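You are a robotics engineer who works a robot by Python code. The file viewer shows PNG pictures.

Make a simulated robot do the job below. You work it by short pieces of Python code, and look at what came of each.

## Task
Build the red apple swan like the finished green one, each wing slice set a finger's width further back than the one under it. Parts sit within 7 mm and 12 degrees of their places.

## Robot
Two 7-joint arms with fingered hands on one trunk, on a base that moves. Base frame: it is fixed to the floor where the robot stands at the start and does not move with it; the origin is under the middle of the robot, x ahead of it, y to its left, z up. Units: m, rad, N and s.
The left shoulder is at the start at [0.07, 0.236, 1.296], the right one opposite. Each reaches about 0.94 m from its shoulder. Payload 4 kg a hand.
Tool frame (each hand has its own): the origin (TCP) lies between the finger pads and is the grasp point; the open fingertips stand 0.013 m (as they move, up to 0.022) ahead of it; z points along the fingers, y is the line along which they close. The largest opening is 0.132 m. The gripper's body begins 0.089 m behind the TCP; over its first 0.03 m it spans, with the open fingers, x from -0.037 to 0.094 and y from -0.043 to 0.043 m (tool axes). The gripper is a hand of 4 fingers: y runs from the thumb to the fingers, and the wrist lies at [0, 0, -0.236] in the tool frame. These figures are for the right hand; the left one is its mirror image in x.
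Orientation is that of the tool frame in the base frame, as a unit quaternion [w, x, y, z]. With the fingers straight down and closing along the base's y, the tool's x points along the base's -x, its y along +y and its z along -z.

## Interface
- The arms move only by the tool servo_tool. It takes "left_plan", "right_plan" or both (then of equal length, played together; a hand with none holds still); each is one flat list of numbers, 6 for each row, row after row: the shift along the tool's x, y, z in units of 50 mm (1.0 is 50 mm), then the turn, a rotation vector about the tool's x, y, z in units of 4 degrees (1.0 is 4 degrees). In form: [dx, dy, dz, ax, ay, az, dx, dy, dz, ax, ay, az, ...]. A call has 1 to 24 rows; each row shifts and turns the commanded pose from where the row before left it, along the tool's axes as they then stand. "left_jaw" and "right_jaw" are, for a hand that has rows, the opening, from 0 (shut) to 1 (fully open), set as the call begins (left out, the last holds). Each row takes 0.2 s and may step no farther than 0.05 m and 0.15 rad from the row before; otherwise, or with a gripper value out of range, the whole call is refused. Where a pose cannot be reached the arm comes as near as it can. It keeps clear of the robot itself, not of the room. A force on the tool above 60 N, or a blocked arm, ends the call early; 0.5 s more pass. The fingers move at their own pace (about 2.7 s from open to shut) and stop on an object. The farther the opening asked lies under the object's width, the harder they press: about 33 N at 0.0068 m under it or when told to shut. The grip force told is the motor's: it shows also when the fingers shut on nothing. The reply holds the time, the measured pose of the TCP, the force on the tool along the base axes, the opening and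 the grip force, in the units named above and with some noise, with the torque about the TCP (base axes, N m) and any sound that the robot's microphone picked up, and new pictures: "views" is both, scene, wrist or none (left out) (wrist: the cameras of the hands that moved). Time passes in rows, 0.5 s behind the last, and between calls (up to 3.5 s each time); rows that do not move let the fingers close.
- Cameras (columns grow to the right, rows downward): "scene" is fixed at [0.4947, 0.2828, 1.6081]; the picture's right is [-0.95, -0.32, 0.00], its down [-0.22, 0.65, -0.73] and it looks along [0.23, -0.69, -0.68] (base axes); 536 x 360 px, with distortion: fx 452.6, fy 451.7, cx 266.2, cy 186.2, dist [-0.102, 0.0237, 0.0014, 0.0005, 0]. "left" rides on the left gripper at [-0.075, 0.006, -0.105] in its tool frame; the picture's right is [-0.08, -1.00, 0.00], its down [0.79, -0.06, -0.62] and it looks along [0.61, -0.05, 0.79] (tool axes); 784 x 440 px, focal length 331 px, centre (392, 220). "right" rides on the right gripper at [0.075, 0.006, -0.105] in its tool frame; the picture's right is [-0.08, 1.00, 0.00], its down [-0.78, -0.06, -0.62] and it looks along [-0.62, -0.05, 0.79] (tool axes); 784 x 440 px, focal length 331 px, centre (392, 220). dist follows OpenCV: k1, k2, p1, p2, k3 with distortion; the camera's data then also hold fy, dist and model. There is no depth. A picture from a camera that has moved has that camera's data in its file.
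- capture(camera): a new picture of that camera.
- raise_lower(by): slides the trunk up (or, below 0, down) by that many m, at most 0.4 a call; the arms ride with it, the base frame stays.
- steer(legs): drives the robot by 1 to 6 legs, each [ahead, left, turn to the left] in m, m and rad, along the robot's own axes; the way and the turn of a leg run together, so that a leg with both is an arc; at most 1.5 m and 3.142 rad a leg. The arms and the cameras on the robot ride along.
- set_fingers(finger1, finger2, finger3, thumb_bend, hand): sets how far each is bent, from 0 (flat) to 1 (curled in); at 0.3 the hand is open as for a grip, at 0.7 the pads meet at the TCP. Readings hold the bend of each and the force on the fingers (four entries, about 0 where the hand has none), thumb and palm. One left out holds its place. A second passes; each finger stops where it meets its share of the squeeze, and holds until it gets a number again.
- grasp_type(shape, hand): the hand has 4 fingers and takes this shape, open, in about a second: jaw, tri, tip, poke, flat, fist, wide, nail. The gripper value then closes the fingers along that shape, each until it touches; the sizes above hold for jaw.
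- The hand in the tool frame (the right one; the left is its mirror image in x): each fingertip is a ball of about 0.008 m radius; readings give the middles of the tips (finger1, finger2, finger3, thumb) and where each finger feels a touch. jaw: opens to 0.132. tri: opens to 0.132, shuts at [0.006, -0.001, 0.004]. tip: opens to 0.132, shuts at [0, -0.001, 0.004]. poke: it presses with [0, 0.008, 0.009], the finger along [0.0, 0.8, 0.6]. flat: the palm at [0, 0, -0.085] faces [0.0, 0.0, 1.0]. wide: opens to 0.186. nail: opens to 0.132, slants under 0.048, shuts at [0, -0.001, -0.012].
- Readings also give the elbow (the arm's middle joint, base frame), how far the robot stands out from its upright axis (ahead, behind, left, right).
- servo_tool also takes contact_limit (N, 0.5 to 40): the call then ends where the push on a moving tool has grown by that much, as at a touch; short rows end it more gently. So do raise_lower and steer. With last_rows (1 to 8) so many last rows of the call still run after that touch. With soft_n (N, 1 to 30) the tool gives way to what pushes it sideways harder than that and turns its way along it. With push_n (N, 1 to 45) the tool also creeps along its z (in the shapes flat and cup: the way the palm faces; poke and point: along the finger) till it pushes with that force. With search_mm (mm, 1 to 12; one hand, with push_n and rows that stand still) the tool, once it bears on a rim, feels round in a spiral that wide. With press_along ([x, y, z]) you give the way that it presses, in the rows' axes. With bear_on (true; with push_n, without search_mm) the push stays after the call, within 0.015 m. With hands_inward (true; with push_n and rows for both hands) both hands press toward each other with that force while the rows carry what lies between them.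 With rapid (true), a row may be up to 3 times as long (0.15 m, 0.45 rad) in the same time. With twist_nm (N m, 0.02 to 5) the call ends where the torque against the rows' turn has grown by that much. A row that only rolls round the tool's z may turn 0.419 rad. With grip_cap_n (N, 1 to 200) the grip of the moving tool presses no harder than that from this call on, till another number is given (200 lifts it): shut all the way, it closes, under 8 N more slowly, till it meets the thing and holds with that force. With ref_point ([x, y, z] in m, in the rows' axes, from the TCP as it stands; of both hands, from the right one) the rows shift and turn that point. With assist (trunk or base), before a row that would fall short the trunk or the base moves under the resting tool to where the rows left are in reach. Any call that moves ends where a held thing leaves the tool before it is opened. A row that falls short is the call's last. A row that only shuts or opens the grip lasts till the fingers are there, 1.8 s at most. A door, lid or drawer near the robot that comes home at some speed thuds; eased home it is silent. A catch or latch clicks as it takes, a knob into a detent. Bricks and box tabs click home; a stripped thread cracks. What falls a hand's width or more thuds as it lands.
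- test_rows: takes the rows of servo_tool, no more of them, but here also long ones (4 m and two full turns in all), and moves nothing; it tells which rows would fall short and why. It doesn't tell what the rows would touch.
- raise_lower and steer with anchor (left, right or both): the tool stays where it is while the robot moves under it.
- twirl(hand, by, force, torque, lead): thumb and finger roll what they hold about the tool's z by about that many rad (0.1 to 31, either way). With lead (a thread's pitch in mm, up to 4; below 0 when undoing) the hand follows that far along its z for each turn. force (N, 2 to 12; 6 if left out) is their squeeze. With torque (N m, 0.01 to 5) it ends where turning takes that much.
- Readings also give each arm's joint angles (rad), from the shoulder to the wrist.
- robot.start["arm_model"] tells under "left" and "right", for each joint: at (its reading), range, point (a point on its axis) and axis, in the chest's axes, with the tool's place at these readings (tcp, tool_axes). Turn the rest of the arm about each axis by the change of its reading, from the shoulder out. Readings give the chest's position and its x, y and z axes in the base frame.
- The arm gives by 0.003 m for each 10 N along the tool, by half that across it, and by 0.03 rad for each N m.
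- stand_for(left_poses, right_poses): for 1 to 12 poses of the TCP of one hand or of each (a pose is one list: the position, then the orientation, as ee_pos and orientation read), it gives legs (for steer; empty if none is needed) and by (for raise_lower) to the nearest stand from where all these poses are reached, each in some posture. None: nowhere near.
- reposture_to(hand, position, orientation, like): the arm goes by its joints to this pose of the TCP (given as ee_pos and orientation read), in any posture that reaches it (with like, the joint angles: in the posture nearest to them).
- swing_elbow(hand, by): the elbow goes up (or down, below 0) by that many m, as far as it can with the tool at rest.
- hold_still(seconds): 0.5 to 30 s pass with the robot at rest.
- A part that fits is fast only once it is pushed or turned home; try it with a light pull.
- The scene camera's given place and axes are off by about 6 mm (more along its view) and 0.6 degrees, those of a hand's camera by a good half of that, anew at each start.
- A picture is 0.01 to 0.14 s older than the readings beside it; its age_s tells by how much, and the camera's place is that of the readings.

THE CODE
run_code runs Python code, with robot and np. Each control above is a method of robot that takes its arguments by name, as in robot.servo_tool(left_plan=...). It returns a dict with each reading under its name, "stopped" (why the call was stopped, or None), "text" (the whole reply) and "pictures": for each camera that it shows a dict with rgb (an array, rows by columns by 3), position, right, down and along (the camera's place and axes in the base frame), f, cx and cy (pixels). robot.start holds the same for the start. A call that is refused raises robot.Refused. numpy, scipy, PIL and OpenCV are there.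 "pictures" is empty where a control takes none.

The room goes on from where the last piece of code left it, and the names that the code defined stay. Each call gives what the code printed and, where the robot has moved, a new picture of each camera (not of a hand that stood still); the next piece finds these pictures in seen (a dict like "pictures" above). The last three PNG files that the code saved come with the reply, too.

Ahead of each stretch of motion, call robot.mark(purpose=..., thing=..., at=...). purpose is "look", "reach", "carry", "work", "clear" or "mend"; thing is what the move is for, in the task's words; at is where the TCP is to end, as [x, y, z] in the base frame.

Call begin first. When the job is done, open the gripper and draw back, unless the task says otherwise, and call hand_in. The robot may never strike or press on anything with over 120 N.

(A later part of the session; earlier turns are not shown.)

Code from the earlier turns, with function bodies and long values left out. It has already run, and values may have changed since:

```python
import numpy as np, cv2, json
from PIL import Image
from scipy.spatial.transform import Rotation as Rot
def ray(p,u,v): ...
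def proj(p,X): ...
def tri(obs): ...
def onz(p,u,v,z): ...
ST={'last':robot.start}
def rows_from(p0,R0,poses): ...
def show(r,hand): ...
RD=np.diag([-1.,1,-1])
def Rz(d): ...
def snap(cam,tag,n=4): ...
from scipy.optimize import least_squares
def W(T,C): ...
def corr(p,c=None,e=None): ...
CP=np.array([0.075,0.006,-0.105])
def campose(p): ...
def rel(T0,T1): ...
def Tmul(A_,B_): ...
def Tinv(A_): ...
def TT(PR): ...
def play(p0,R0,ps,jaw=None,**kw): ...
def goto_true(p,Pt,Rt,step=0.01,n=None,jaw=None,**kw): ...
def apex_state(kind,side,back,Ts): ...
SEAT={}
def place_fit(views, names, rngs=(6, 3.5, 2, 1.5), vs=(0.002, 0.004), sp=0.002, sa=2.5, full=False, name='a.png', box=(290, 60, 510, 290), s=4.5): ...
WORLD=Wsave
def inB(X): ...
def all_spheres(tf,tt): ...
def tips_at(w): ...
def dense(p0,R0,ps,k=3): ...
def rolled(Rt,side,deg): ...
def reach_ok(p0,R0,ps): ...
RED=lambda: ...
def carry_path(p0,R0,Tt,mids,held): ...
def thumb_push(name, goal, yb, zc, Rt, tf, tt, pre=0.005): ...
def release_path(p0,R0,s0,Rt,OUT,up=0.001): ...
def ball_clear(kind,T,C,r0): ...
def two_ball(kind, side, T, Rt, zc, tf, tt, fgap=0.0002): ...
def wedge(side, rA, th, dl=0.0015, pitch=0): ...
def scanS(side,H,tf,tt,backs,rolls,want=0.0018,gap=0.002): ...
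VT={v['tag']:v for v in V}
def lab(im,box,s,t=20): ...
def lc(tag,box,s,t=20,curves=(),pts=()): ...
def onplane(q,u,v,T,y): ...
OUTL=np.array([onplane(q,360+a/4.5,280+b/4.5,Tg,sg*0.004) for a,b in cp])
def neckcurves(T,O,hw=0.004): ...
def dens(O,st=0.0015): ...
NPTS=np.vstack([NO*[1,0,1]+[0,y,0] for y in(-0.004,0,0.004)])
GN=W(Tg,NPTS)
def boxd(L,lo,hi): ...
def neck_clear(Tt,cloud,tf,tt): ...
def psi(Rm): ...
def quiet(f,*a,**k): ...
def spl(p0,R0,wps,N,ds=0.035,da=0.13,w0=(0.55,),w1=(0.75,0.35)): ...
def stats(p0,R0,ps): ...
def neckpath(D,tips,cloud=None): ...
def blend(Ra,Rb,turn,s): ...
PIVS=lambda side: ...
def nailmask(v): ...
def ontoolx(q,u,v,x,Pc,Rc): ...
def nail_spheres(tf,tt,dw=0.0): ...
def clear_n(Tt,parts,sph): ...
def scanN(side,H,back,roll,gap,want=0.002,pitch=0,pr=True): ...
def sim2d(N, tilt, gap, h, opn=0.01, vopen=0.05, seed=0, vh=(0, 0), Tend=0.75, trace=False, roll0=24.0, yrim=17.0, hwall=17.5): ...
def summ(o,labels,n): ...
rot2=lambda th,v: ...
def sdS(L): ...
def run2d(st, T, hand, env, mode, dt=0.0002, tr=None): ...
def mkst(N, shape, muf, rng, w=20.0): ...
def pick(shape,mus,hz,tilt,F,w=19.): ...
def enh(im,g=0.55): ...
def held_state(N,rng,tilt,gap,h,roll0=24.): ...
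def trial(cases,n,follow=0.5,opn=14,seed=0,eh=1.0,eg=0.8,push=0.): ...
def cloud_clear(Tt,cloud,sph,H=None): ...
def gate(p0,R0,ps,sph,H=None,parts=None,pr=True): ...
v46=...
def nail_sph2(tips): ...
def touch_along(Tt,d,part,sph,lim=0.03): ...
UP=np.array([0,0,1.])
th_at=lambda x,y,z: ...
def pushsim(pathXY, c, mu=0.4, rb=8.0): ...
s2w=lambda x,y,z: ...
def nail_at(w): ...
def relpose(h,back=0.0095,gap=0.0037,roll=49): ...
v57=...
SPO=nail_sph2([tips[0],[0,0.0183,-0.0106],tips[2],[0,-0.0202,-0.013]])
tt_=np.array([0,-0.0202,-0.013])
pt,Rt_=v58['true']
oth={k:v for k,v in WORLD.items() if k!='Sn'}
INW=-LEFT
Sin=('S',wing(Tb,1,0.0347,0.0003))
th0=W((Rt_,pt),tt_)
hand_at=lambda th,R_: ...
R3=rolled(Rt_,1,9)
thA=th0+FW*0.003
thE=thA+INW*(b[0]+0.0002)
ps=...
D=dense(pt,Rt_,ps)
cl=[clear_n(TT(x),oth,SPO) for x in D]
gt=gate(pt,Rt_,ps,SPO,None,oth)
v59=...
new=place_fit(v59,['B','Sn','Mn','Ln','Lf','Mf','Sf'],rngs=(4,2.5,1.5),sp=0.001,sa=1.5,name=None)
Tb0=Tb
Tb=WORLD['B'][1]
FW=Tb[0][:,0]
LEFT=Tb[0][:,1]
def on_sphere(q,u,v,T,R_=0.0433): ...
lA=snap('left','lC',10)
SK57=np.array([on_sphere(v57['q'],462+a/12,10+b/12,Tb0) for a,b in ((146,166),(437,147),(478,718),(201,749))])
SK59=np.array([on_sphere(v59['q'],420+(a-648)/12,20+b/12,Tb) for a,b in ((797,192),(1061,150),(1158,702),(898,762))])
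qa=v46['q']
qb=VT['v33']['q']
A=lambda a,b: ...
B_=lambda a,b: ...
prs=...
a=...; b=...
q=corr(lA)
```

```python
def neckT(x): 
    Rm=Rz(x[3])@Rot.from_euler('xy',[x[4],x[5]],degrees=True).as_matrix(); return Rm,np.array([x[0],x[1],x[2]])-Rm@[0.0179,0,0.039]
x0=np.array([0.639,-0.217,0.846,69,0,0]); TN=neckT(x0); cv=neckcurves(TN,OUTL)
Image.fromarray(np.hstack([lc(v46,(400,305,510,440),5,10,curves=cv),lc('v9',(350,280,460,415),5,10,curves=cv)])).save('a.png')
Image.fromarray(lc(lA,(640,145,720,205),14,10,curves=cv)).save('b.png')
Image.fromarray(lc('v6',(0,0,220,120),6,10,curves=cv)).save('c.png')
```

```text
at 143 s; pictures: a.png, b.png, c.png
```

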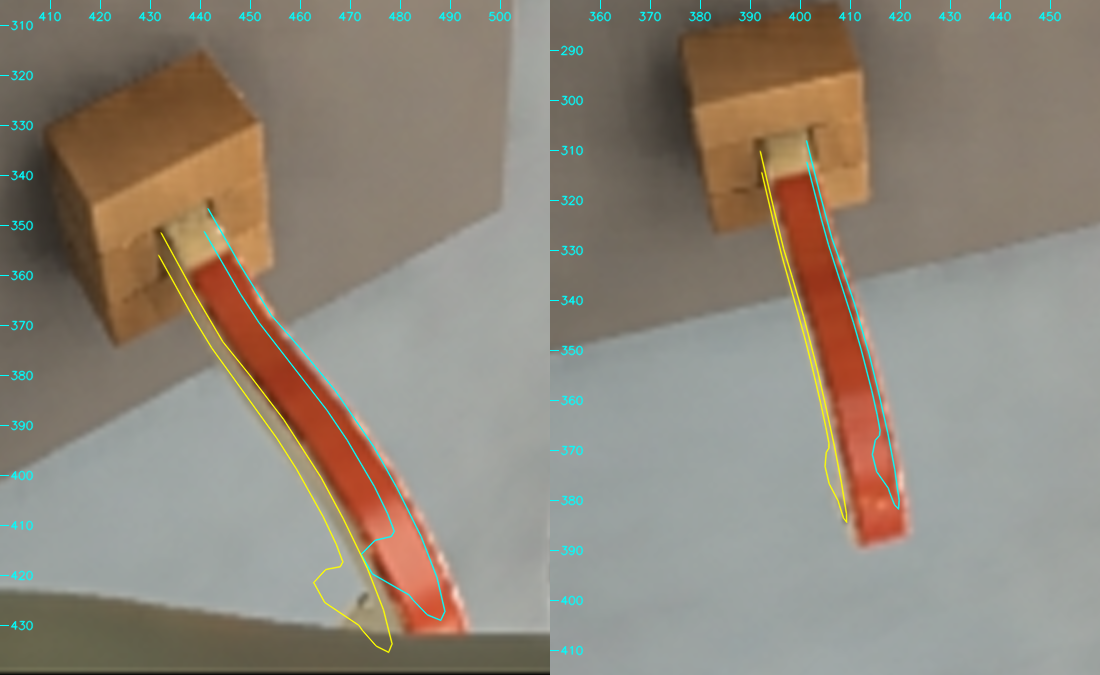

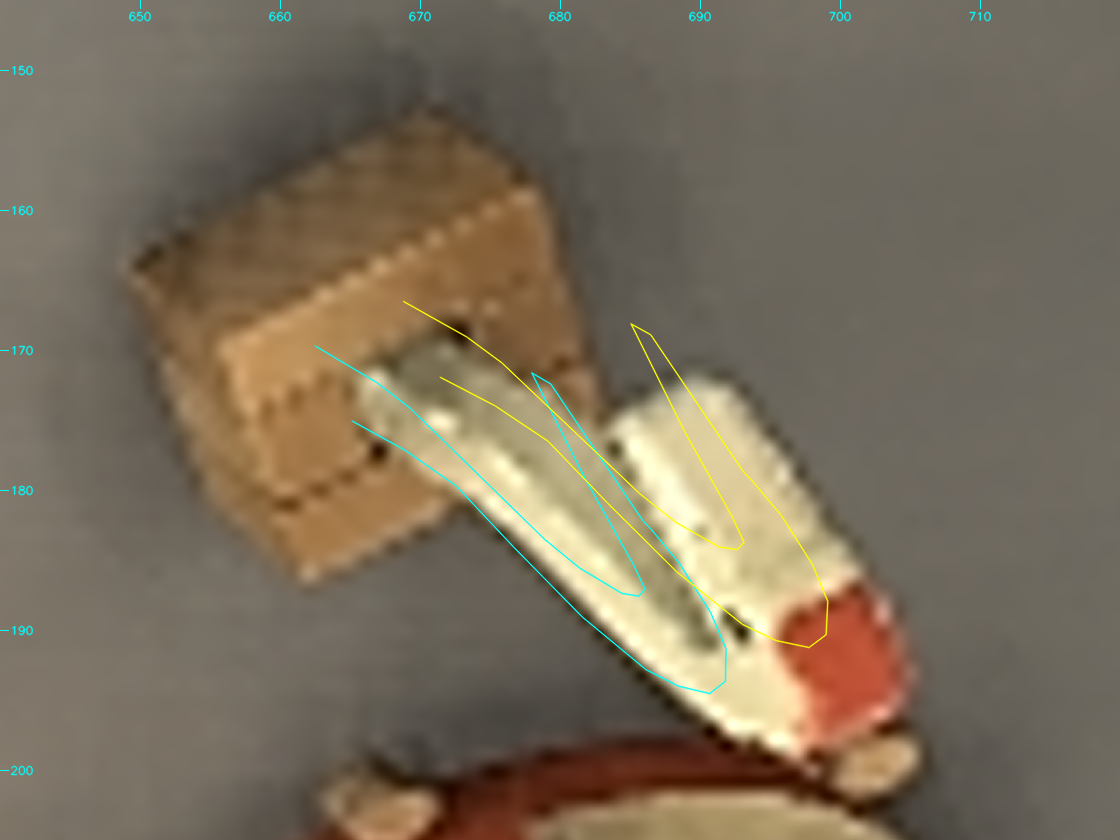

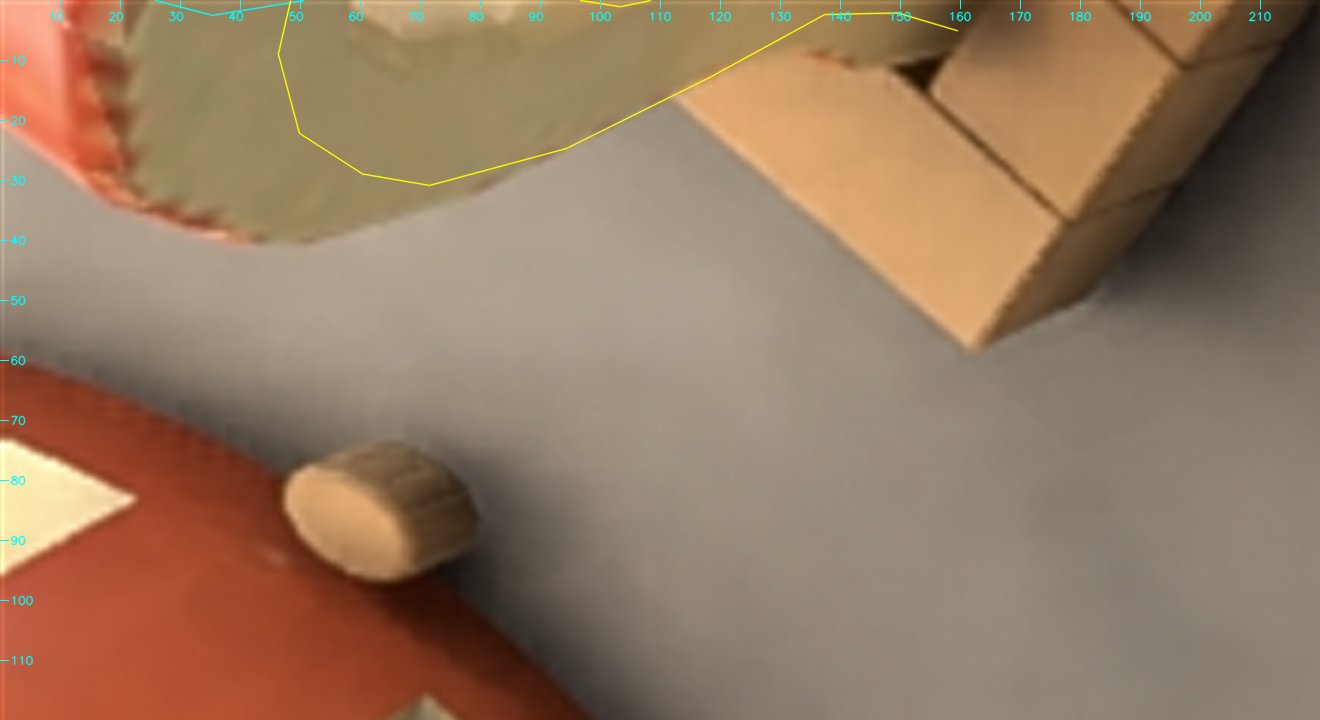

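```python
x0=np.array([0.6382,-0.2178,0.851,69,0,0]); TN=neckT(x0); cv=neckcurves(TN,OUTL)
Image.fromarray(np.hstack([lc(v46,(400,305,510,440),5,10,curves=cv),lc('v9',(350,280,460,415),5,10,curves=cv)])).save('a.png')
Image.fromarray(np.vstack([lc(lA,(640,145,720,205),12,10,curves=cv),lc('v6',(0,0,192,70),5,10,curves=cv)])).save('b.png')
qn=np.array(ST['last']['right_joint angles']); pt,Rt_=v59['true']; CH=np.array(ST['last']['chest position']); print(CH)
GP=np.array([0.0165,0,0.070])
def neckH(flip,lean):
    # lean>0: the hand leans toward the camera's side
    Rt=(Rz(180) if flip else np.eye(3))@RD@Rot.from_euler('y',-lean,degrees=True).as_matrix(); return Tinv((Rt,GP-Rt@[0,-0.001,0.0045]))
for flip in (True,False):
    for lean in (-10,0,10,20):
        Hn=neckH(flip,lean); Ta=Tmul(TN,Tinv(Hn)); Tz=Tmul(Tb,Tinv(Hn)); cam=W(Tinv(Hn),CP)
        pp=[(pt+UP*0.04+LEFT*0.01,Rt_)]+([] if flip else [(pt+UP*0.07,Rz(-20)@RD)])+[(Ta[1]+UP*0.05,Ta[0]),TT(Ta),(Ta[1]+UP*0.07,Ta[0]),(Tz[1]+UP*0.035,Tz[0]),TT(Tz)]
        print(flip,lean,'camera in neck frame',(cam*1e3).round(0),robot.test_rows(right_plan=rows_from(pt,Rt_,pp))['text'].split('\n')[0][:330])
```

```text
[ 0.1392 -0.0004  1.2955]
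True -10 camera in neck frame [ 71.  -7. 191.] right hand would fall short: row 1, 2 (row 1: joint 4 at its end (1 is at the shoulder); short by 0.026 m and 0.0 rad; another posture of the arm reaches the last pose; with assist the robot looks for a place from which the rows are in reach)
True 0 camera in neck frame [ 92.  -7. 180.] right hand would fall short: row 1, 2, 3, 4 (row 1: joint 4 at its end (1 is at the shoulder); short by 0.026 m and 0.0 rad; another posture of the arm reaches the last pose; with assist the robot looks for a place from which the rows are in reach)
True 10 camera in neck frame [109.  -7. 165.] right hand would fall short: row 1, 2, 3, 4, 5, 6 (row 1: joint 4 at its end (1 is at the shoulder); short by 0.026 m and 0.0 rad; another posture of the arm reaches the last pose; with assist the robot looks for a place from which the rows are in reach)
True 20 camera in neck frame [124.  -7. 147.] right hand would fall short: row 1, 2, 3, 4, 5, 6 (row 1: joint 4 at its end (1 is at the shoulder); short by 0.026 m and 0.0 rad; another posture of the arm reaches the last pose; with assist the robot looks for a place from which the rows are in reach)
False -10 camera in neck frame [-38.   7. 191.] right hand would fall short: row 1, 2 (row 1: joint 4 at its end (1 is at the shoulder); short by 0.026 m and 0.0 rad; another posture of the arm reaches the last pose; with assist the robot looks for a place from which the rows are in reach)
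False 0 camera in neck frame [-58.   7. 180.] right hand would fall short: row 1, 2 (row 1: joint 4 at its end (1 is at the shoulder); short by 0.026 m and 0.0 rad; another posture of the arm reaches the last pose; with assist the robot looks for a place from which the rows are in reach)
False 10 camera in neck frame [-76.   7. 165.] right hand would fall short: row 1, 2 (row 1: joint 4 at its end (1 is at the shoulder); short by 0.026 m and 0.0 rad; another posture of the arm reaches the last pose; with assist the robot looks for a place from which the rows are in reach)
False 20 camera in neck frame [-91.   7. 147.] right hand would fall short: row 1, 2 (row 1: joint 4 at its end (1 is at the shoulder); short by 0.026 m and 0.0 rad; another posture of the arm reaches the last pose; with assist the robot looks for a place from which the rows are in reach)
at 143 s; pictures: scene, a.png, b.png
```

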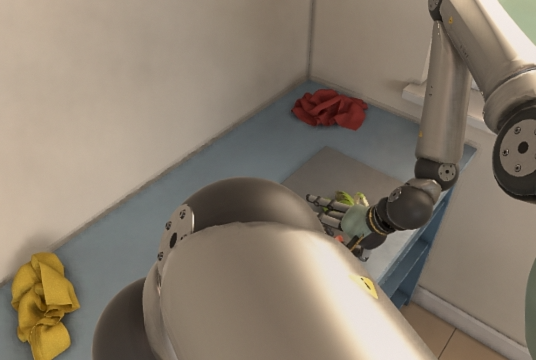

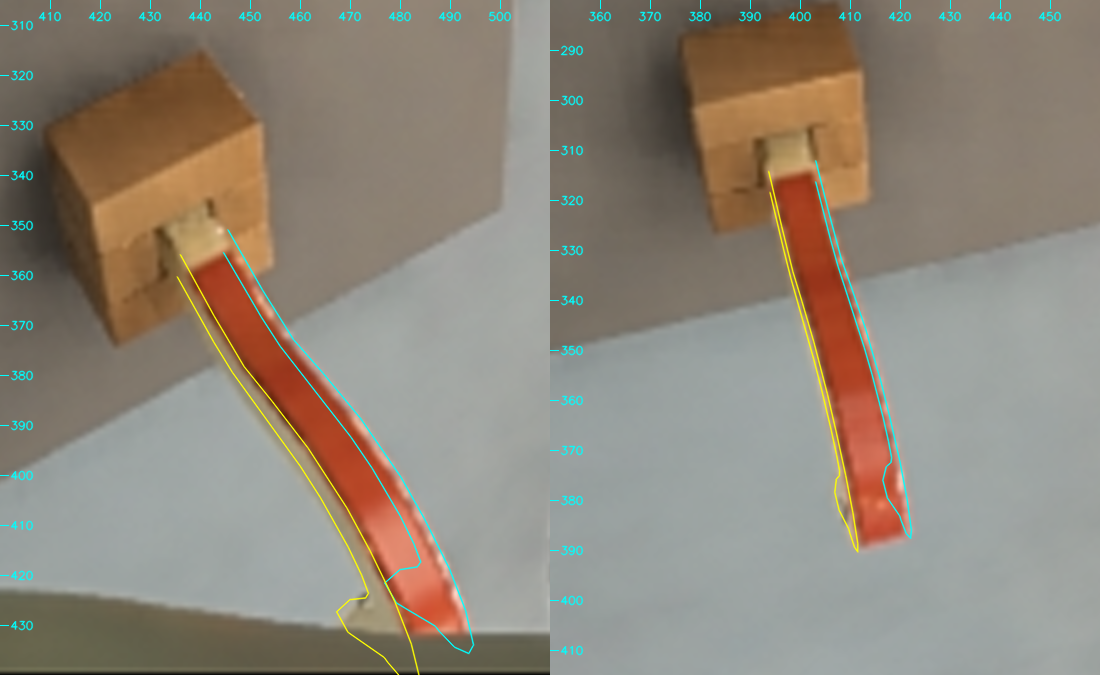

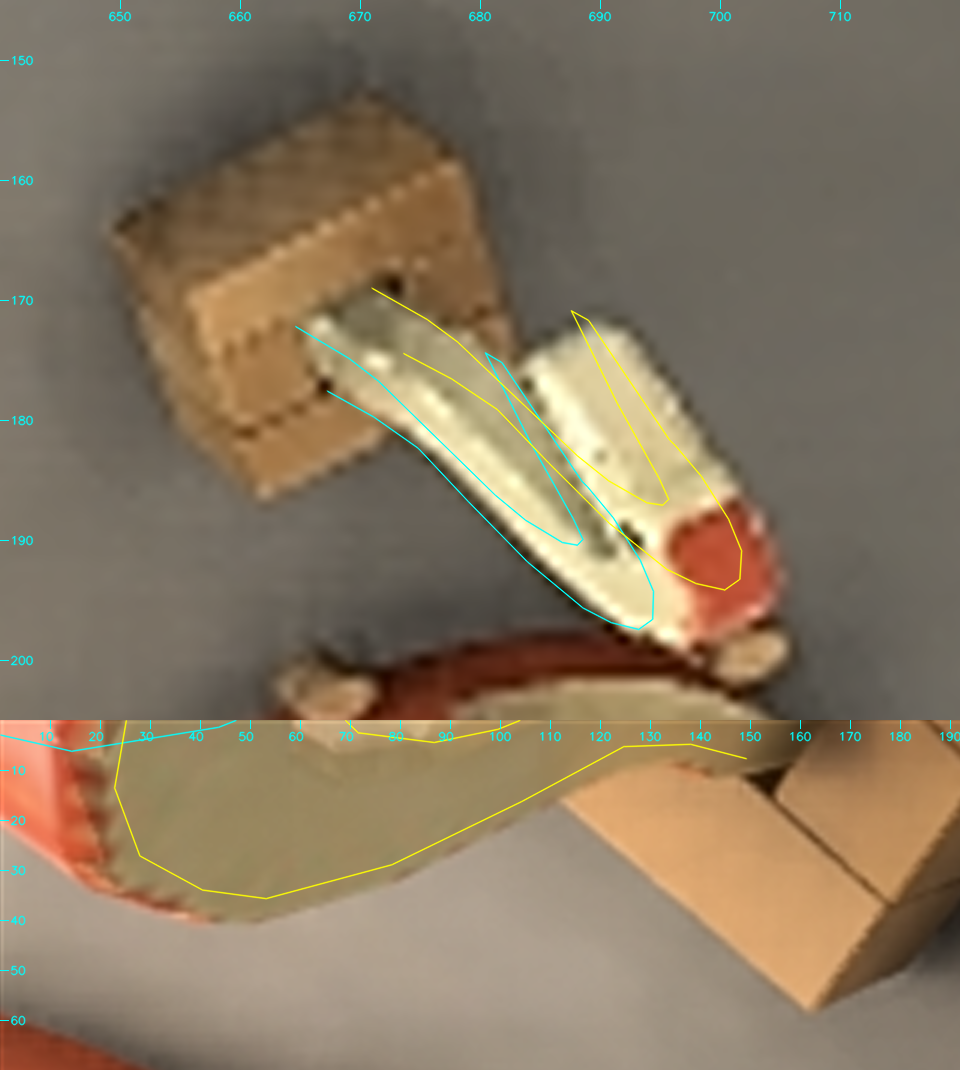

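```python
x0=np.array([0.6378,-0.2188,0.8515,69,0,0]); TN=neckT(x0); RNC=None; RNK=W(TN,NPTS)
pt,Rt_=v59['true']; Pa=pt+LEFT*0.003+UP*0.003; ps=[(pt+LEFT*0.0014+UP*0.0012,Rt_),(Pa,Rt_)]
print([clear_n((Rt_,p),WORLD,SPO) for p in (ps[0][0],Pa,Pa+UP*0.01,Pa+UP*0.03)],'open',clear_n((Rt_,Pa+UP*0.07),WORLD,all_spheres(*tips_at(0.132))),clear_n((Rt_,Pa+UP*0.07),WORLD,all_spheres(*tips_at(0.06))))
if reach_ok(pt,Rt_,ps):
    robot.mark(purpose='clear',thing='last small red wing slice',at=[float(x) for x in Pa+UP*0.07])
    r=play(pt,Rt_,ps)
    r=robot.raise_lower(by=0.07); ST['last']=r; show(r,'right'); print(r['chest position'],r['right_joint angles'])
    v60=snap('right','v60'); v60['mask']=nailmask(v60)
    new=place_fit(v60,['B','Sn','Mn','Ln','Lf','Mf','Sf'],rngs=(7,4,2.5,1.5),sp=0.001,sa=1.5,box=(330,0,600,260),s=4)
```

```text
[(0.0033, 'Sn:47'), (0.0057, 'Sn:47'), (0.0128, 'Sn:47'), (0.0289, 'Sn:25')] open (1, None) (1, None)
t 144.0 stop None pos [ 0.5571 -0.3446  0.8696] q [0.258 0.761 0.575 0.151] F [-0.5, 0.2, -0.9] w 0.0195 gf 0.1 ff [0.0, 0.0, 0.1, 0.0, 0.0, 0.0]
  err mm [ 1.7454  0.8798 -1.982 ] deg [-0.2151  0.0592 -0.0924] bend [0.01, 0.7, 0.02, 0.53] tips [0.0006, 0.0179, -0.0098] [-0.0003, -0.0188, -0.0122]
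t 145.3 stop None pos [ 0.5579 -0.3453  0.9397] q [0.258 0.762 0.575 0.152] F [-0.3, -0.9, 0.7] w 0.0195 gf 0.0 ff [0.0, 0.0, 0.1, 0.1, 0.0, 0.1]
[0.1402, 0.0002, 1.369] [0.375, 1.806, -1.827, 2.478, 0.635, -1.035, 1.716]
Bx=-0.0002(0.0003), By=-0.0002(0.0003), Bc=0.0583(0.4169), Snx=-0.0002(0.0002), Sny=0.0003(0.0003), Snc=0.1992(0.2510), Mnx=-0.0003(0.0002), Mny=0.0001(0.0003), Mnc=0.1391(0.2695), Lnx=-0.0003(0.0002), Lny=-0.0002(0.0003), Lnc=-0.0960(0.2770), Lfx=0.0000(0.0003), Lfy=0.0002(0.0003), Lfc=0.5831(0.3138), Mfx=-0.0004(0.0003), Mfy=0.0002(0.0003), Mfc=0.8353(0.4204), Sfx=-0.0007(0.0003), Sfy=-0.0001(0.0003), Sfc=0.2596(0.4868)
[('v60', 'B', 41, 0.11), ('v60', 'G', 15, 0.08), ('v60', 'gL1', 7, 0.32), ('v60', 'gM1', 9, 0.33), ('v60', 'gS1', 28, 0.29), ('v60', 'gL-1', 25, 0.16), ('v60', 'gM-1', 46, 0.23), ('v60', 'gS-1', 28, 0.23), ('v60', 'Lf', 44, 0.22), ('v60', 'Ln', 56, 0.11), ('v60', 'Mn', 77, 0.23), ('v60', 'Mf', 38, 0.17), ('v60', 'Sf', 49, 0.09), ('v60', 'Sn', 54, 0.11)]
v60 true-ee [-1.7396 -0.5408  0.993 ]
B moved (array([-0.2327, -0.2136,  0.    ]), array([0.    , 0.    , 0.0583]))
S side 1: back 33.5 (nominal 36), gap -0.2, up -0.0, roll out -0.0, nose down 0.0, nose out 0.7
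M side 1: back 22.5 (nominal 24), gap -0.1, up -0.0, roll out -0.0, nose down 0.0, nose out 0.1
L side 1: back 13.5 (nominal 12), gap -0.4, up 0.0, roll out -0.0, nose down 0.0, nose out -0.1
L side -1: back 12.1 (nominal 12), gap 1.0, up 0.0, roll out -0.0, nose down -0.0, nose out 0.4
M side -1: back 25.4 (nominal 24), gap 1.3, up -0.0, roll out -0.0, nose down -0.0, nose out -0.4
S side -1: back 38.3 (nominal 36), gap 2.7, up -0.0, roll out -0.0, nose down -0.0, nose out 3.2
at 145 s; pictures: scene, right, left, a.png
```

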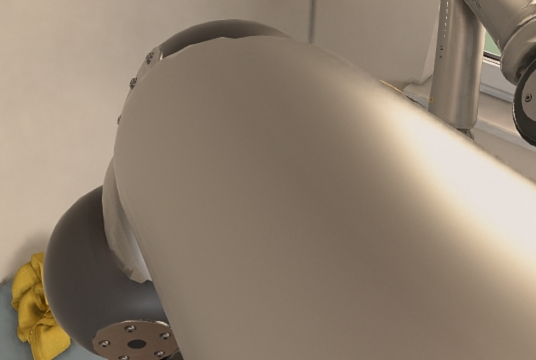

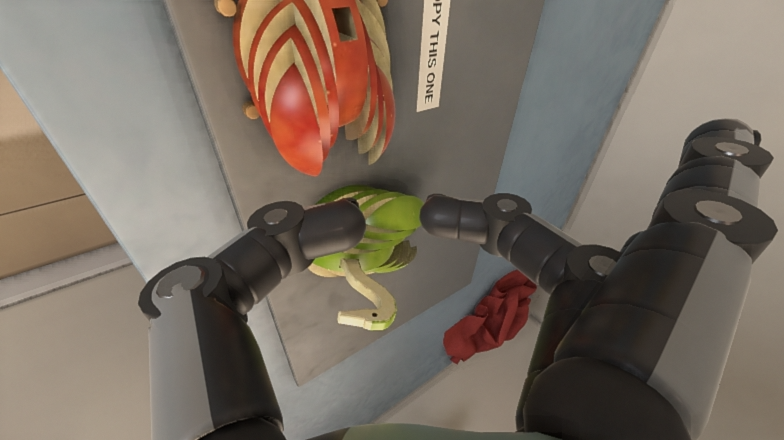

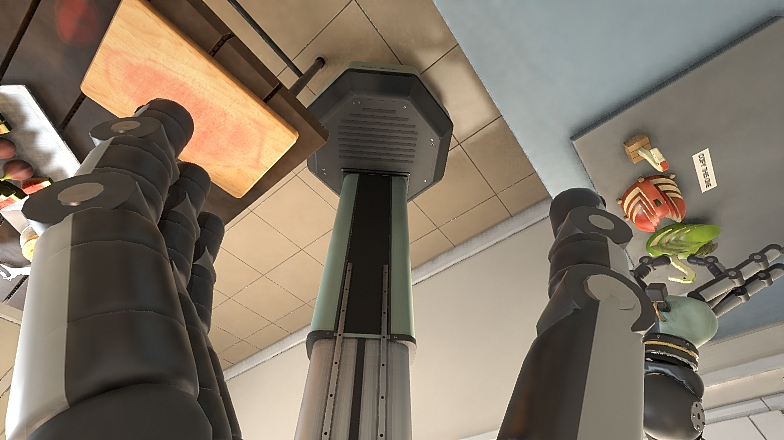

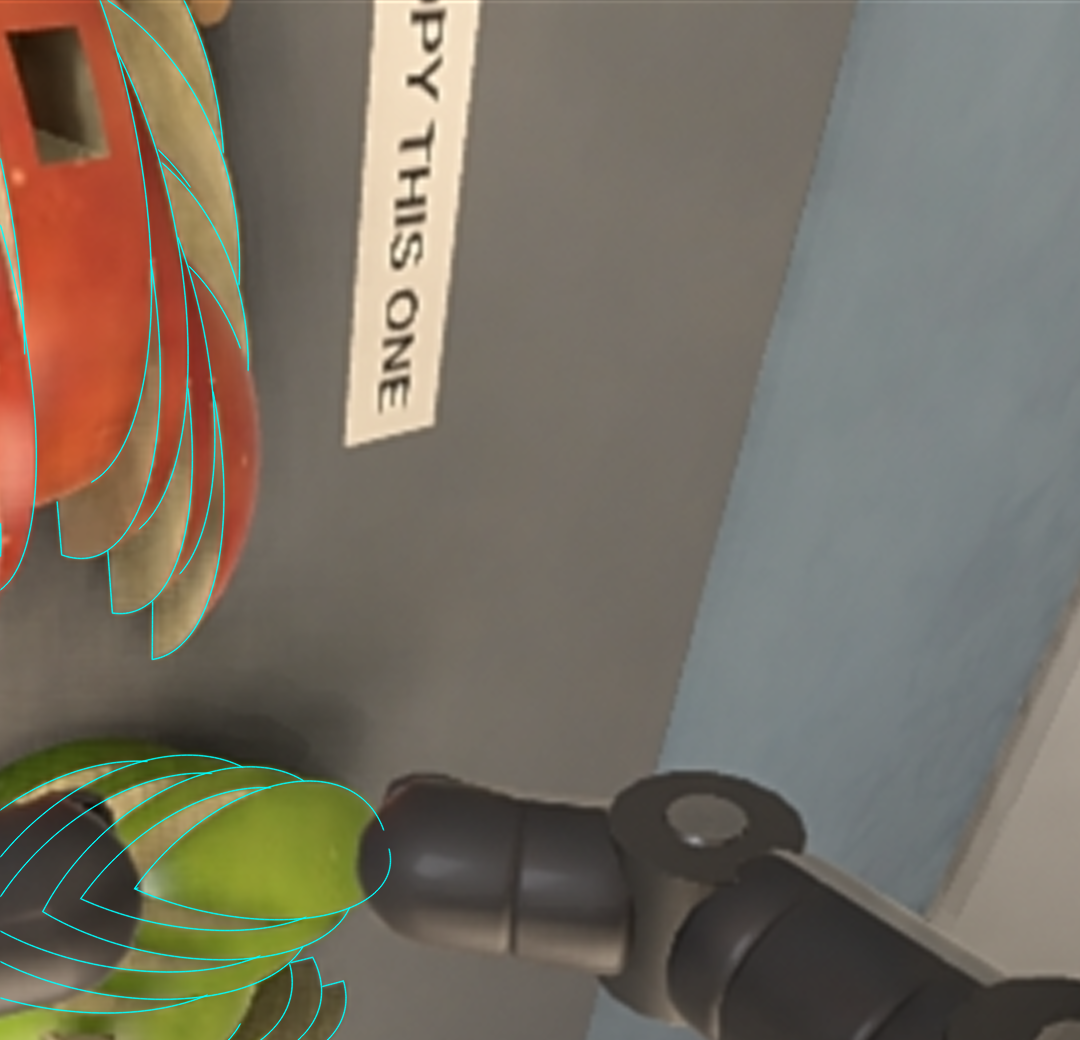

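```python
WORLD.update(new); Tb=WORLD['B'][1]; FW=Tb[0][:,0]; BACK=-FW; LEFT=Tb[0][:,1]
print(ST['last']['left_contact_force'],ST['last']['left_elbow'])
GP=np.array([0.0153,0,0.076]); MT=np.array([0,-0.001,0.0043])
Rg=RD@Rot.from_euler('x',-4.7,degrees=True).as_matrix(); HNK=Tinv((Rg,GP-Rg@MT))
Ta=Tmul(TN,Tinv(HNK)); pre=Ta[1]+UP*0.016-TN[0][:,0]*0.002; print(Ta[1],psi(Ta[0]))
pt,Rt_=v60['true']; turn=psi(Ta[0])-psi(Rt_); bl=blend(Rt_,Ta[0],turn,0); print(turn)
wps=[(np.array([0.578,-0.325,0.945]),bl(0.25,0.45)),(np.array([0.600,-0.292,0.945]),bl(0.6,0.85)),(pre-TN[0][:,0]*0.032+UP*0.022,bl(0.93,1)),(pre,Ta[0],2.6)]
ps=spl(pt,Rt_,wps,24,da=0.15,w0=(0.7,),w1=(0.8,0.5)); stats(pt,Rt_,ps)
D=[(pt,Rt_)]*5+dense(pt,Rt_,ps,4); out=[]
for i,x in enumerate(D):
    w=max(0.026,0.132-0.049*i*0.05); sp=all_spheres(*tips_at(w)); out.append((clear_n(TT(x),WORLD,sp)[0]*1e3,min(cloud_clear(TT(x),GN,sp)),min(cloud_clear(TT(x),RNK,sp))))
out=np.array(out); print(out.min(0),out.argmin(0),out[-24::3,2].round(1)); ok=reach_ok(pt,Rt_,ps); print(ok)
```

```text
[-0.1, 0.6, -0.1] [0.351, 0.3766, 1.5651]
[ 0.6363 -0.221   0.8929] 69.0
176.05899087175476
rows 24 max 0.0135 0.143
[1000.       68.8979    8.1867] [  0  21 100] [44.7 41.2 37.2 32.4 26.4 19.  12.4  8.9]
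True
at 145 s; pictures: scene
```

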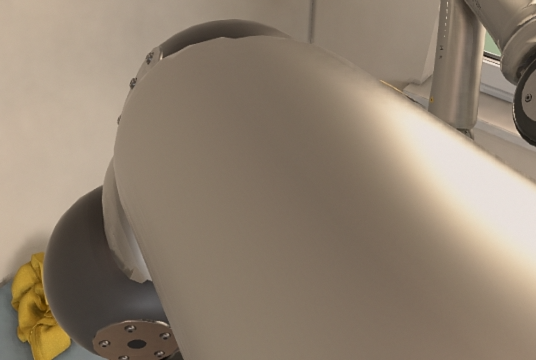

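```python
robot.mark(purpose='reach',thing='red neck',at=[float(x) for x in Ta[1]])
r=robot.grasp_type(shape='tip',hand='right'); ST['last']=r; show(r,'right')
if r['stopped'] is None:
    r=play(pt,Rt_,ps,jaw=0.026/0.132); print(r['right_fingertips'],r['right_joint angles'])
v61=snap('right','v61',8); VT['v61']=v61; q=corr(v61)
Image.fromarray(lc(v61,(300,20,490,290),4.4,10,curves=neckcurves(TN,OUTL))).save('a.png')
Image.fromarray(lc(v61,(300,20,490,290),4.4,10)).save('b.png')
```

```text
t 146.2 stop None pos [ 0.5574 -0.3454  0.9402] q [0.258 0.762 0.574 0.152] F [0.4, 0.1, 0.9] w 0.1303 gf 0.0 ff [0.0, 0.0, 0.1, 0.0, 0.0, 0.0]
t 151.7 stop None pos [ 0.636  -0.2217  0.9095] q [-0.025 -0.567  0.823  0.032] F [0.3, -0.5, -0.5] w 0.027 gf 0.1 ff [0.0, 0.1, 0.1, 0.0, 0.0, 0.1]
  err mm [0.45   1.1636 0.6325] deg [-0.2796  0.0483  0.1407] bend [0.07, 0.63, 0.08, 0.62] tips [0.0004, 0.0204, 0.0044] [0.0009, -0.023, 0.0031]
[[0.023, 0.0951, -0.0059], [0.0004, 0.0204, 0.0044], [-0.0224, 0.0947, -0.0064], [0.0009, -0.023, 0.0031]] [0.374, 1.332, -0.686, 1.969, -1.403, -0.246, -0.26]
at 152 s; pictures: scene, right, a.png, b.png
```

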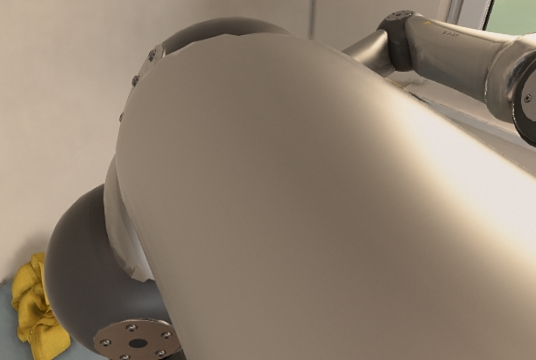

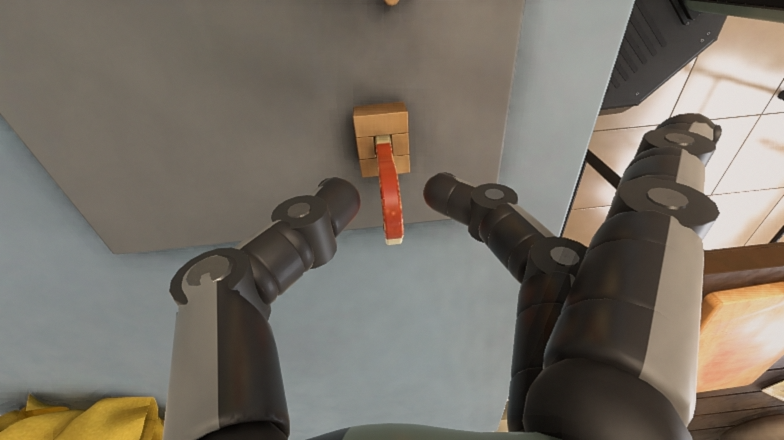

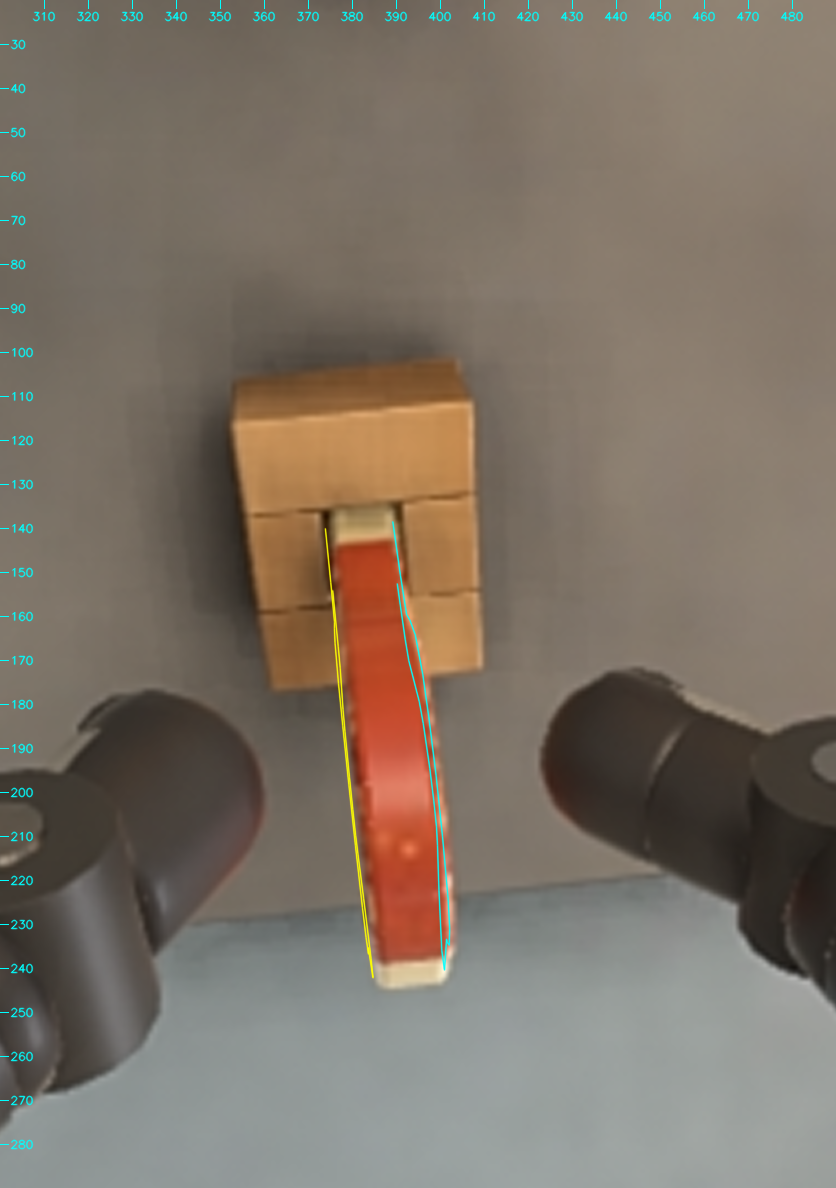

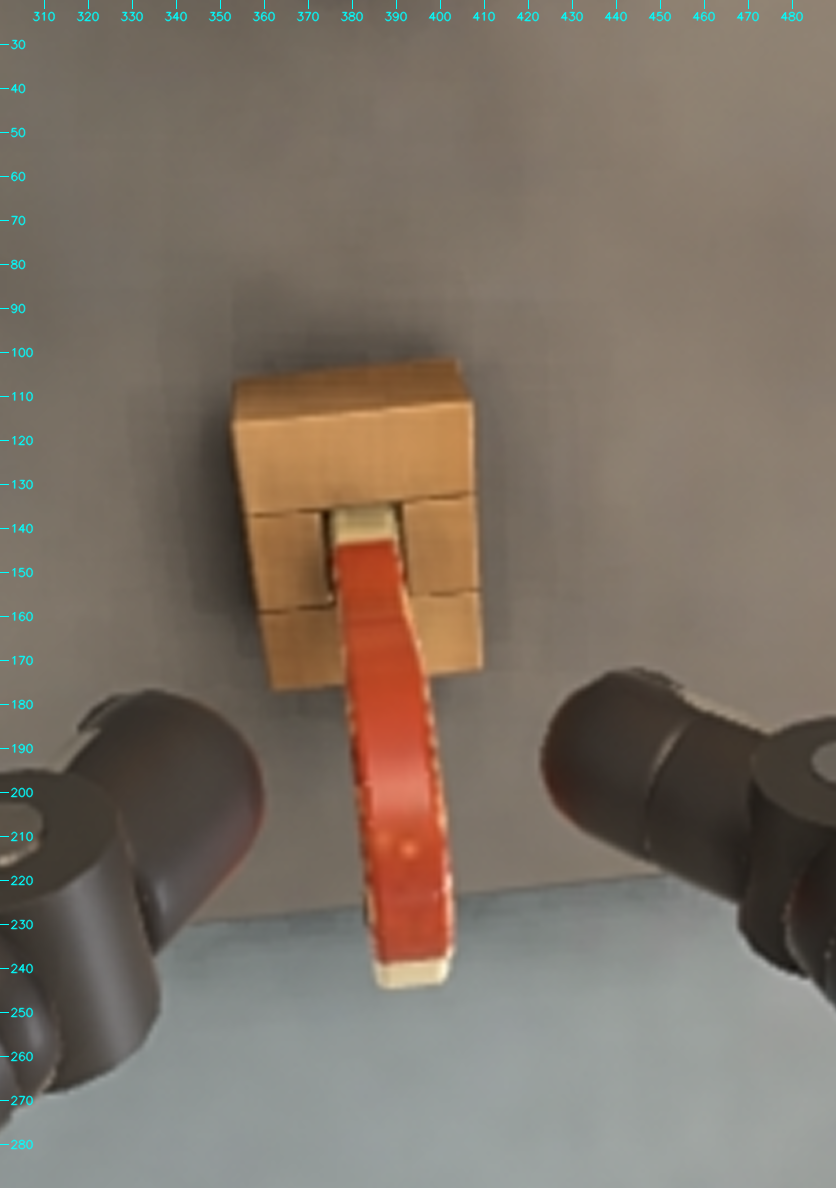

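```python
q=corr(v61); C_=lambda a,b:(300+a/4.4,20+b/4.4)
top=[(232,423),(473,399),(484,667),(273,691)]; bot=[(233,381),(458,360)]; hole=[(321,511),(403,501),(408,596),(328,605)]
def hmodel(x):
    cx,cy,yaw,L,Wd,h,l,w=x; T=(Rz(yaw),np.array([cx,cy,0.833]))
    return W(T,np.array([[-L/2,-Wd/2,h],[-L/2,Wd/2,h],[L/2,Wd/2,h],[L/2,-Wd/2,h],[-L/2,-Wd/2,0],[-L/2,Wd/2,0],[-l/2,-w/2,h],[-l/2,w/2,h],[l/2,w/2,h],[l/2,-w/2,h]]))
obs=np.array([C_(*p) for p in top+bot+hole])
s=least_squares(lambda x:(proj(q,hmodel(x))-obs).ravel(),[0.638,-0.218,69,0.036,0.027,0.016,0.013,0.01],x_scale=[.001,.001,1,.001,.001,.001,.001,.001]); print(s.x.round(4),np.abs(s.fun).max()); HX=s.x
TH=(Rz(HX[2]),np.array([HX[0],HX[1],0.833]))
# neck's side edges, row by row: centre line against the holder's middle plane
im=v61['rgb'].astype(float)
def neck_edges(v,rows,u0=360,u1=420):
    out=[]
    for y in rows:
        p=v['rgb'][y,u0:u1].astype(float); red=(p[:,0]-p[:,1])/(p[:,0]+1); m=red>0.42; idx=np.where(m)[0]
        if len(idx)>5:
            a,b=idx[0],idx[-1]; fa=a-(red[a]-0.42)/(red[a]-red[a-1]); fb=b+(red[b]-0.42)/(red[b]-red[b+1]); out.append((y,u0+fa,u0+fb))
    return np.array(out)
def back_pts(q,E,T):
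    # meet the rays through the red strip's middle with the neck's back outline
    Bk=dens(OUTL[::-1][:13],0.0003); out=[]
    for y,a,b in E:
        o,d=ray(q,(a+b)/2,y); o=(o-T[1])@T[0]; d=d@T[0]; t=((Bk[:,[0,2]]-o[[0,2]])@d[[0,2]])/(d[[0,2]]@d[[0,2]]); e=np.linalg.norm(o[[0,2]]+t[:,None]*d[[0,2]]-Bk[:,[0,2]],axis=1); ii=np.where(e<0.0003)[0]
        if len(ii): i=ii[t[ii].argmin()]; out.append(np.r_[(o+t[i]*d)*1e3,(b-a)*t[i]/331*1e3,y])
    return np.array(out)
TN2=(Rz(HX[2]),np.array([HX[0],HX[1],0.8515])-Rz(HX[2])@[0.0179,0,0.039])
print(back_pts(q,neck_edges(v61,range(146,238,7)),TN2).round(1))
Image.fromarray(lc(v61,(340,90,430,255),7,10,curves=neckcurves(TN2,OUTL)+[(hmodel(HX)[[0,1,2,3,0]],(255,0,255)),(hmodel(HX)[[6,7,8,9,6]],(255,0,255))])).save('a.png')
Image.fromarray(np.hstack([lc(v46,(400,305,510,440),5,10,curves=neckcurves(TN2,OUTL)+[(hmodel(HX)[[0,1,2,3,0]],(255,0,255))]),lc('v6',(0,0,200,135),5,10,curves=neckcurves(TN2,OUTL)+[(hmodel(HX)[[0,1,2,3,0]],(255,0,255))])])).save('b.png')
```

```text
[ 0.638  -0.2165 68.918   0.0361  0.0282  0.0144  0.0127  0.0102] 0.5445130237395688
[[ 13.6  -0.5  44.    8.8 146. ]
 [ 15.1  -0.6  49.1   8.7 153. ]
 [ 16.   -0.2  55.1   7.4 160. ]
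 [ 11.8  -0.1  70.    7.3 167. ]
 [ 10.1  -0.1  79.3   7.8 174. ]
 [ 10.5  -0.   84.5   7.4 181. ]
 [ 11.7  -0.3  87.9   7.5 188. ]
 [ 13.4  -0.3  90.6   7.5 195. ]
 [ 15.1  -0.3  93.1   7.3 202. ]
 [ 17.5  -0.3  94.8   7.5 209. ]
 [ 19.8  -0.2  96.5   7.2 216. ]
 [ 22.8  -0.2  97.3   6.8 223. ]
 [ 25.9  -0.3  98.    6.8 230. ]
 [ 30.5  -0.8  97.    5.5 237. ]]
at 152 s; pictures: a.png, b.png
```

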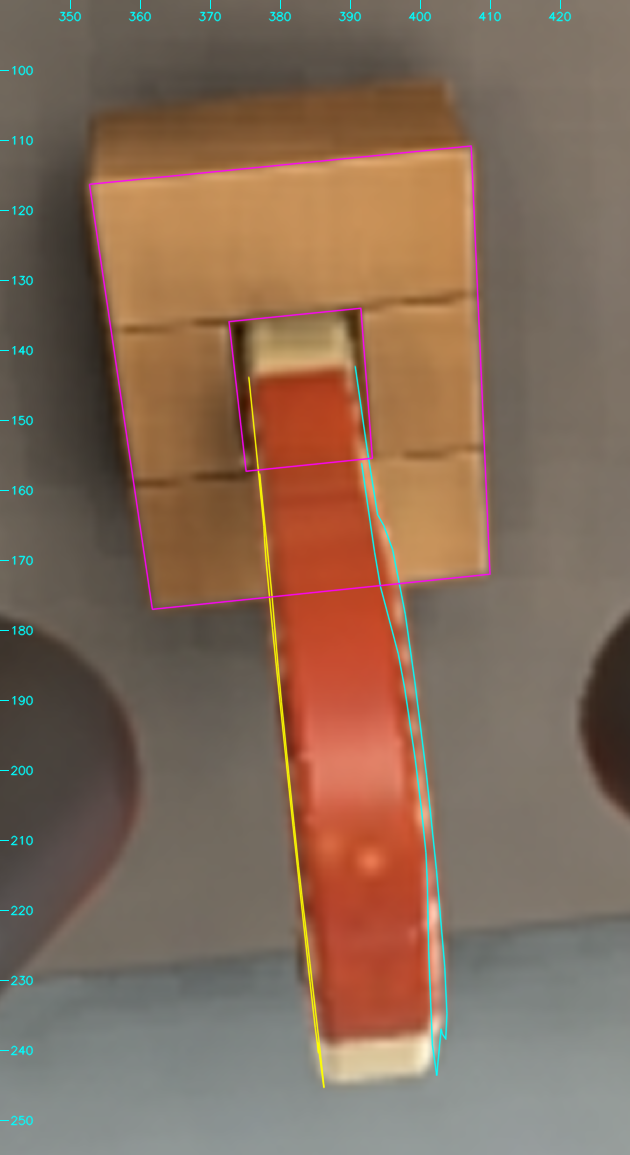

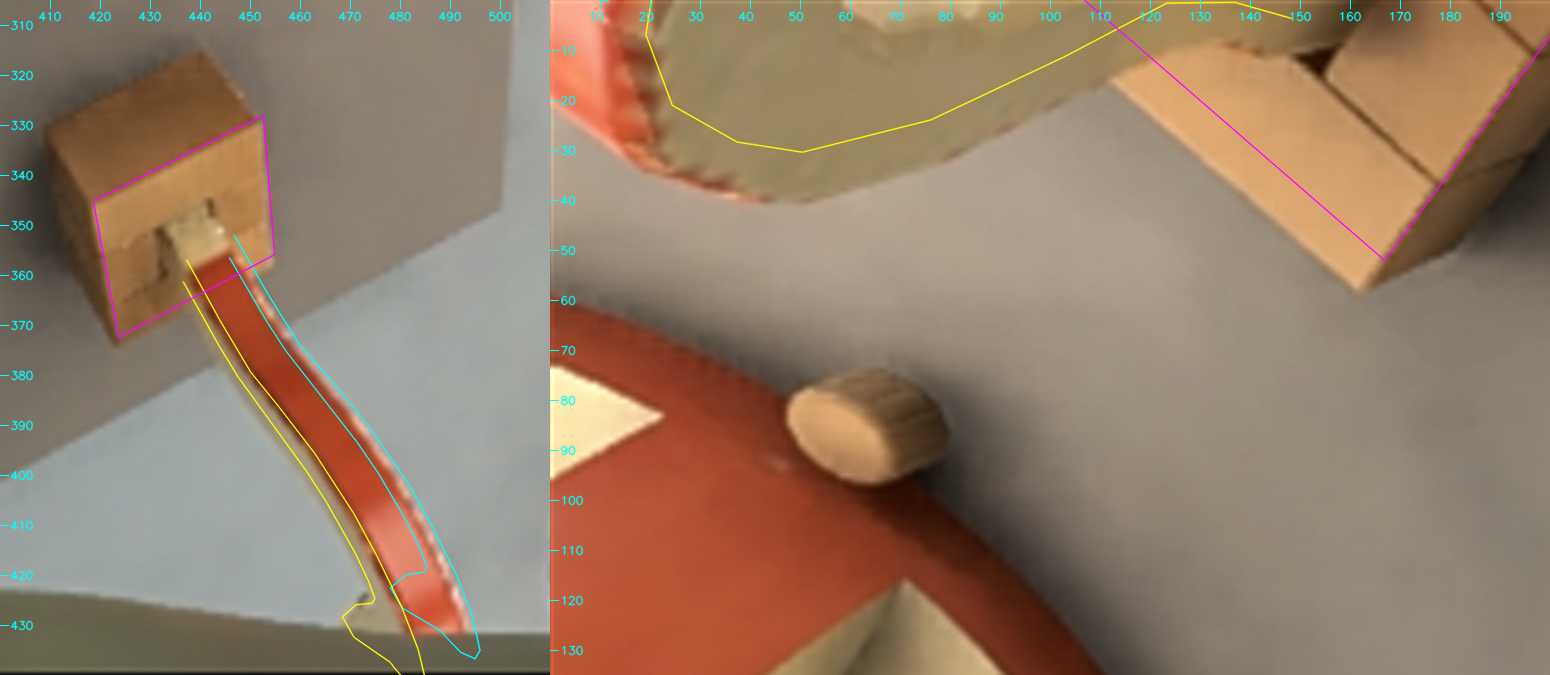

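```python
v61['true']=campose(v61); TN=(TN2[0],TN2[1]+TN2[0][:,1]*-0.00025); Ta=Tmul(TN,Tinv(HNK)); print('move',rel(TT(v61['true']),Ta))
r=goto_true(v61,Ta[1],Ta[0],n=4,jaw=0.015/0.132)
r=robot.servo_tool(right_plan=[0.]*6*2,right_jaw=0.0,grip_cap_n=4.5); ST['last']=r; show(r,'right'); print(r['right_fingertips'],r.get('right_touch'),r['right_bend'])
v62=snap('right','v62',8); q=corr(v62); Tn_=Tmul(TT(campose(v62)),HNK)
Image.fromarray(lc(v62,(340,90,440,290),6,10,curves=neckcurves(Tn_,OUTL))).save('a.png')
Image.fromarray(lc(v62,(340,90,440,290),6,10)).save('b.png')
```

```text
move (array([-2.1444, -1.056 , 15.9195]), array([ 0.0384, -0.267 ,  0.1223]))
t 152.9 stop None pos [ 0.6362 -0.2211  0.8941] q [-0.021 -0.566  0.824  0.031] F [-0.4, 0.0, -0.7] w 0.0163 gf 0.0 ff [0.0, 0.0, 0.0, 0.0, 0.0, 0.0]
  rows 4 step err mm [-0.2955 -1.4301  0.5617] tips [0.0006, 0.0142, 0.004] [-0.0005, -0.0172, 0.0026]
t 154.2 stop None pos [ 0.6362 -0.2208  0.8941] q [-0.021 -0.566  0.824  0.031] F [0.1, 0.7, 0.0] w 0.0047 gf 4.5 ff [0.0, 4.5, 0.0, 0.0, 4.5, 0.0]
[[0.0238, 0.0943, -0.0047], [-0.0005, 0.0103, 0.0057], [-0.0234, 0.0921, -0.0031], [0.0009, -0.0101, 0.0047]] [None, [-0.0004, 0.004, 0.0039], None, [0.0003, -0.0041, 0.0043]] [0.1, 0.69, 0.12, 0.69]
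at 154 s; pictures: scene, right, a.png, b.png
```

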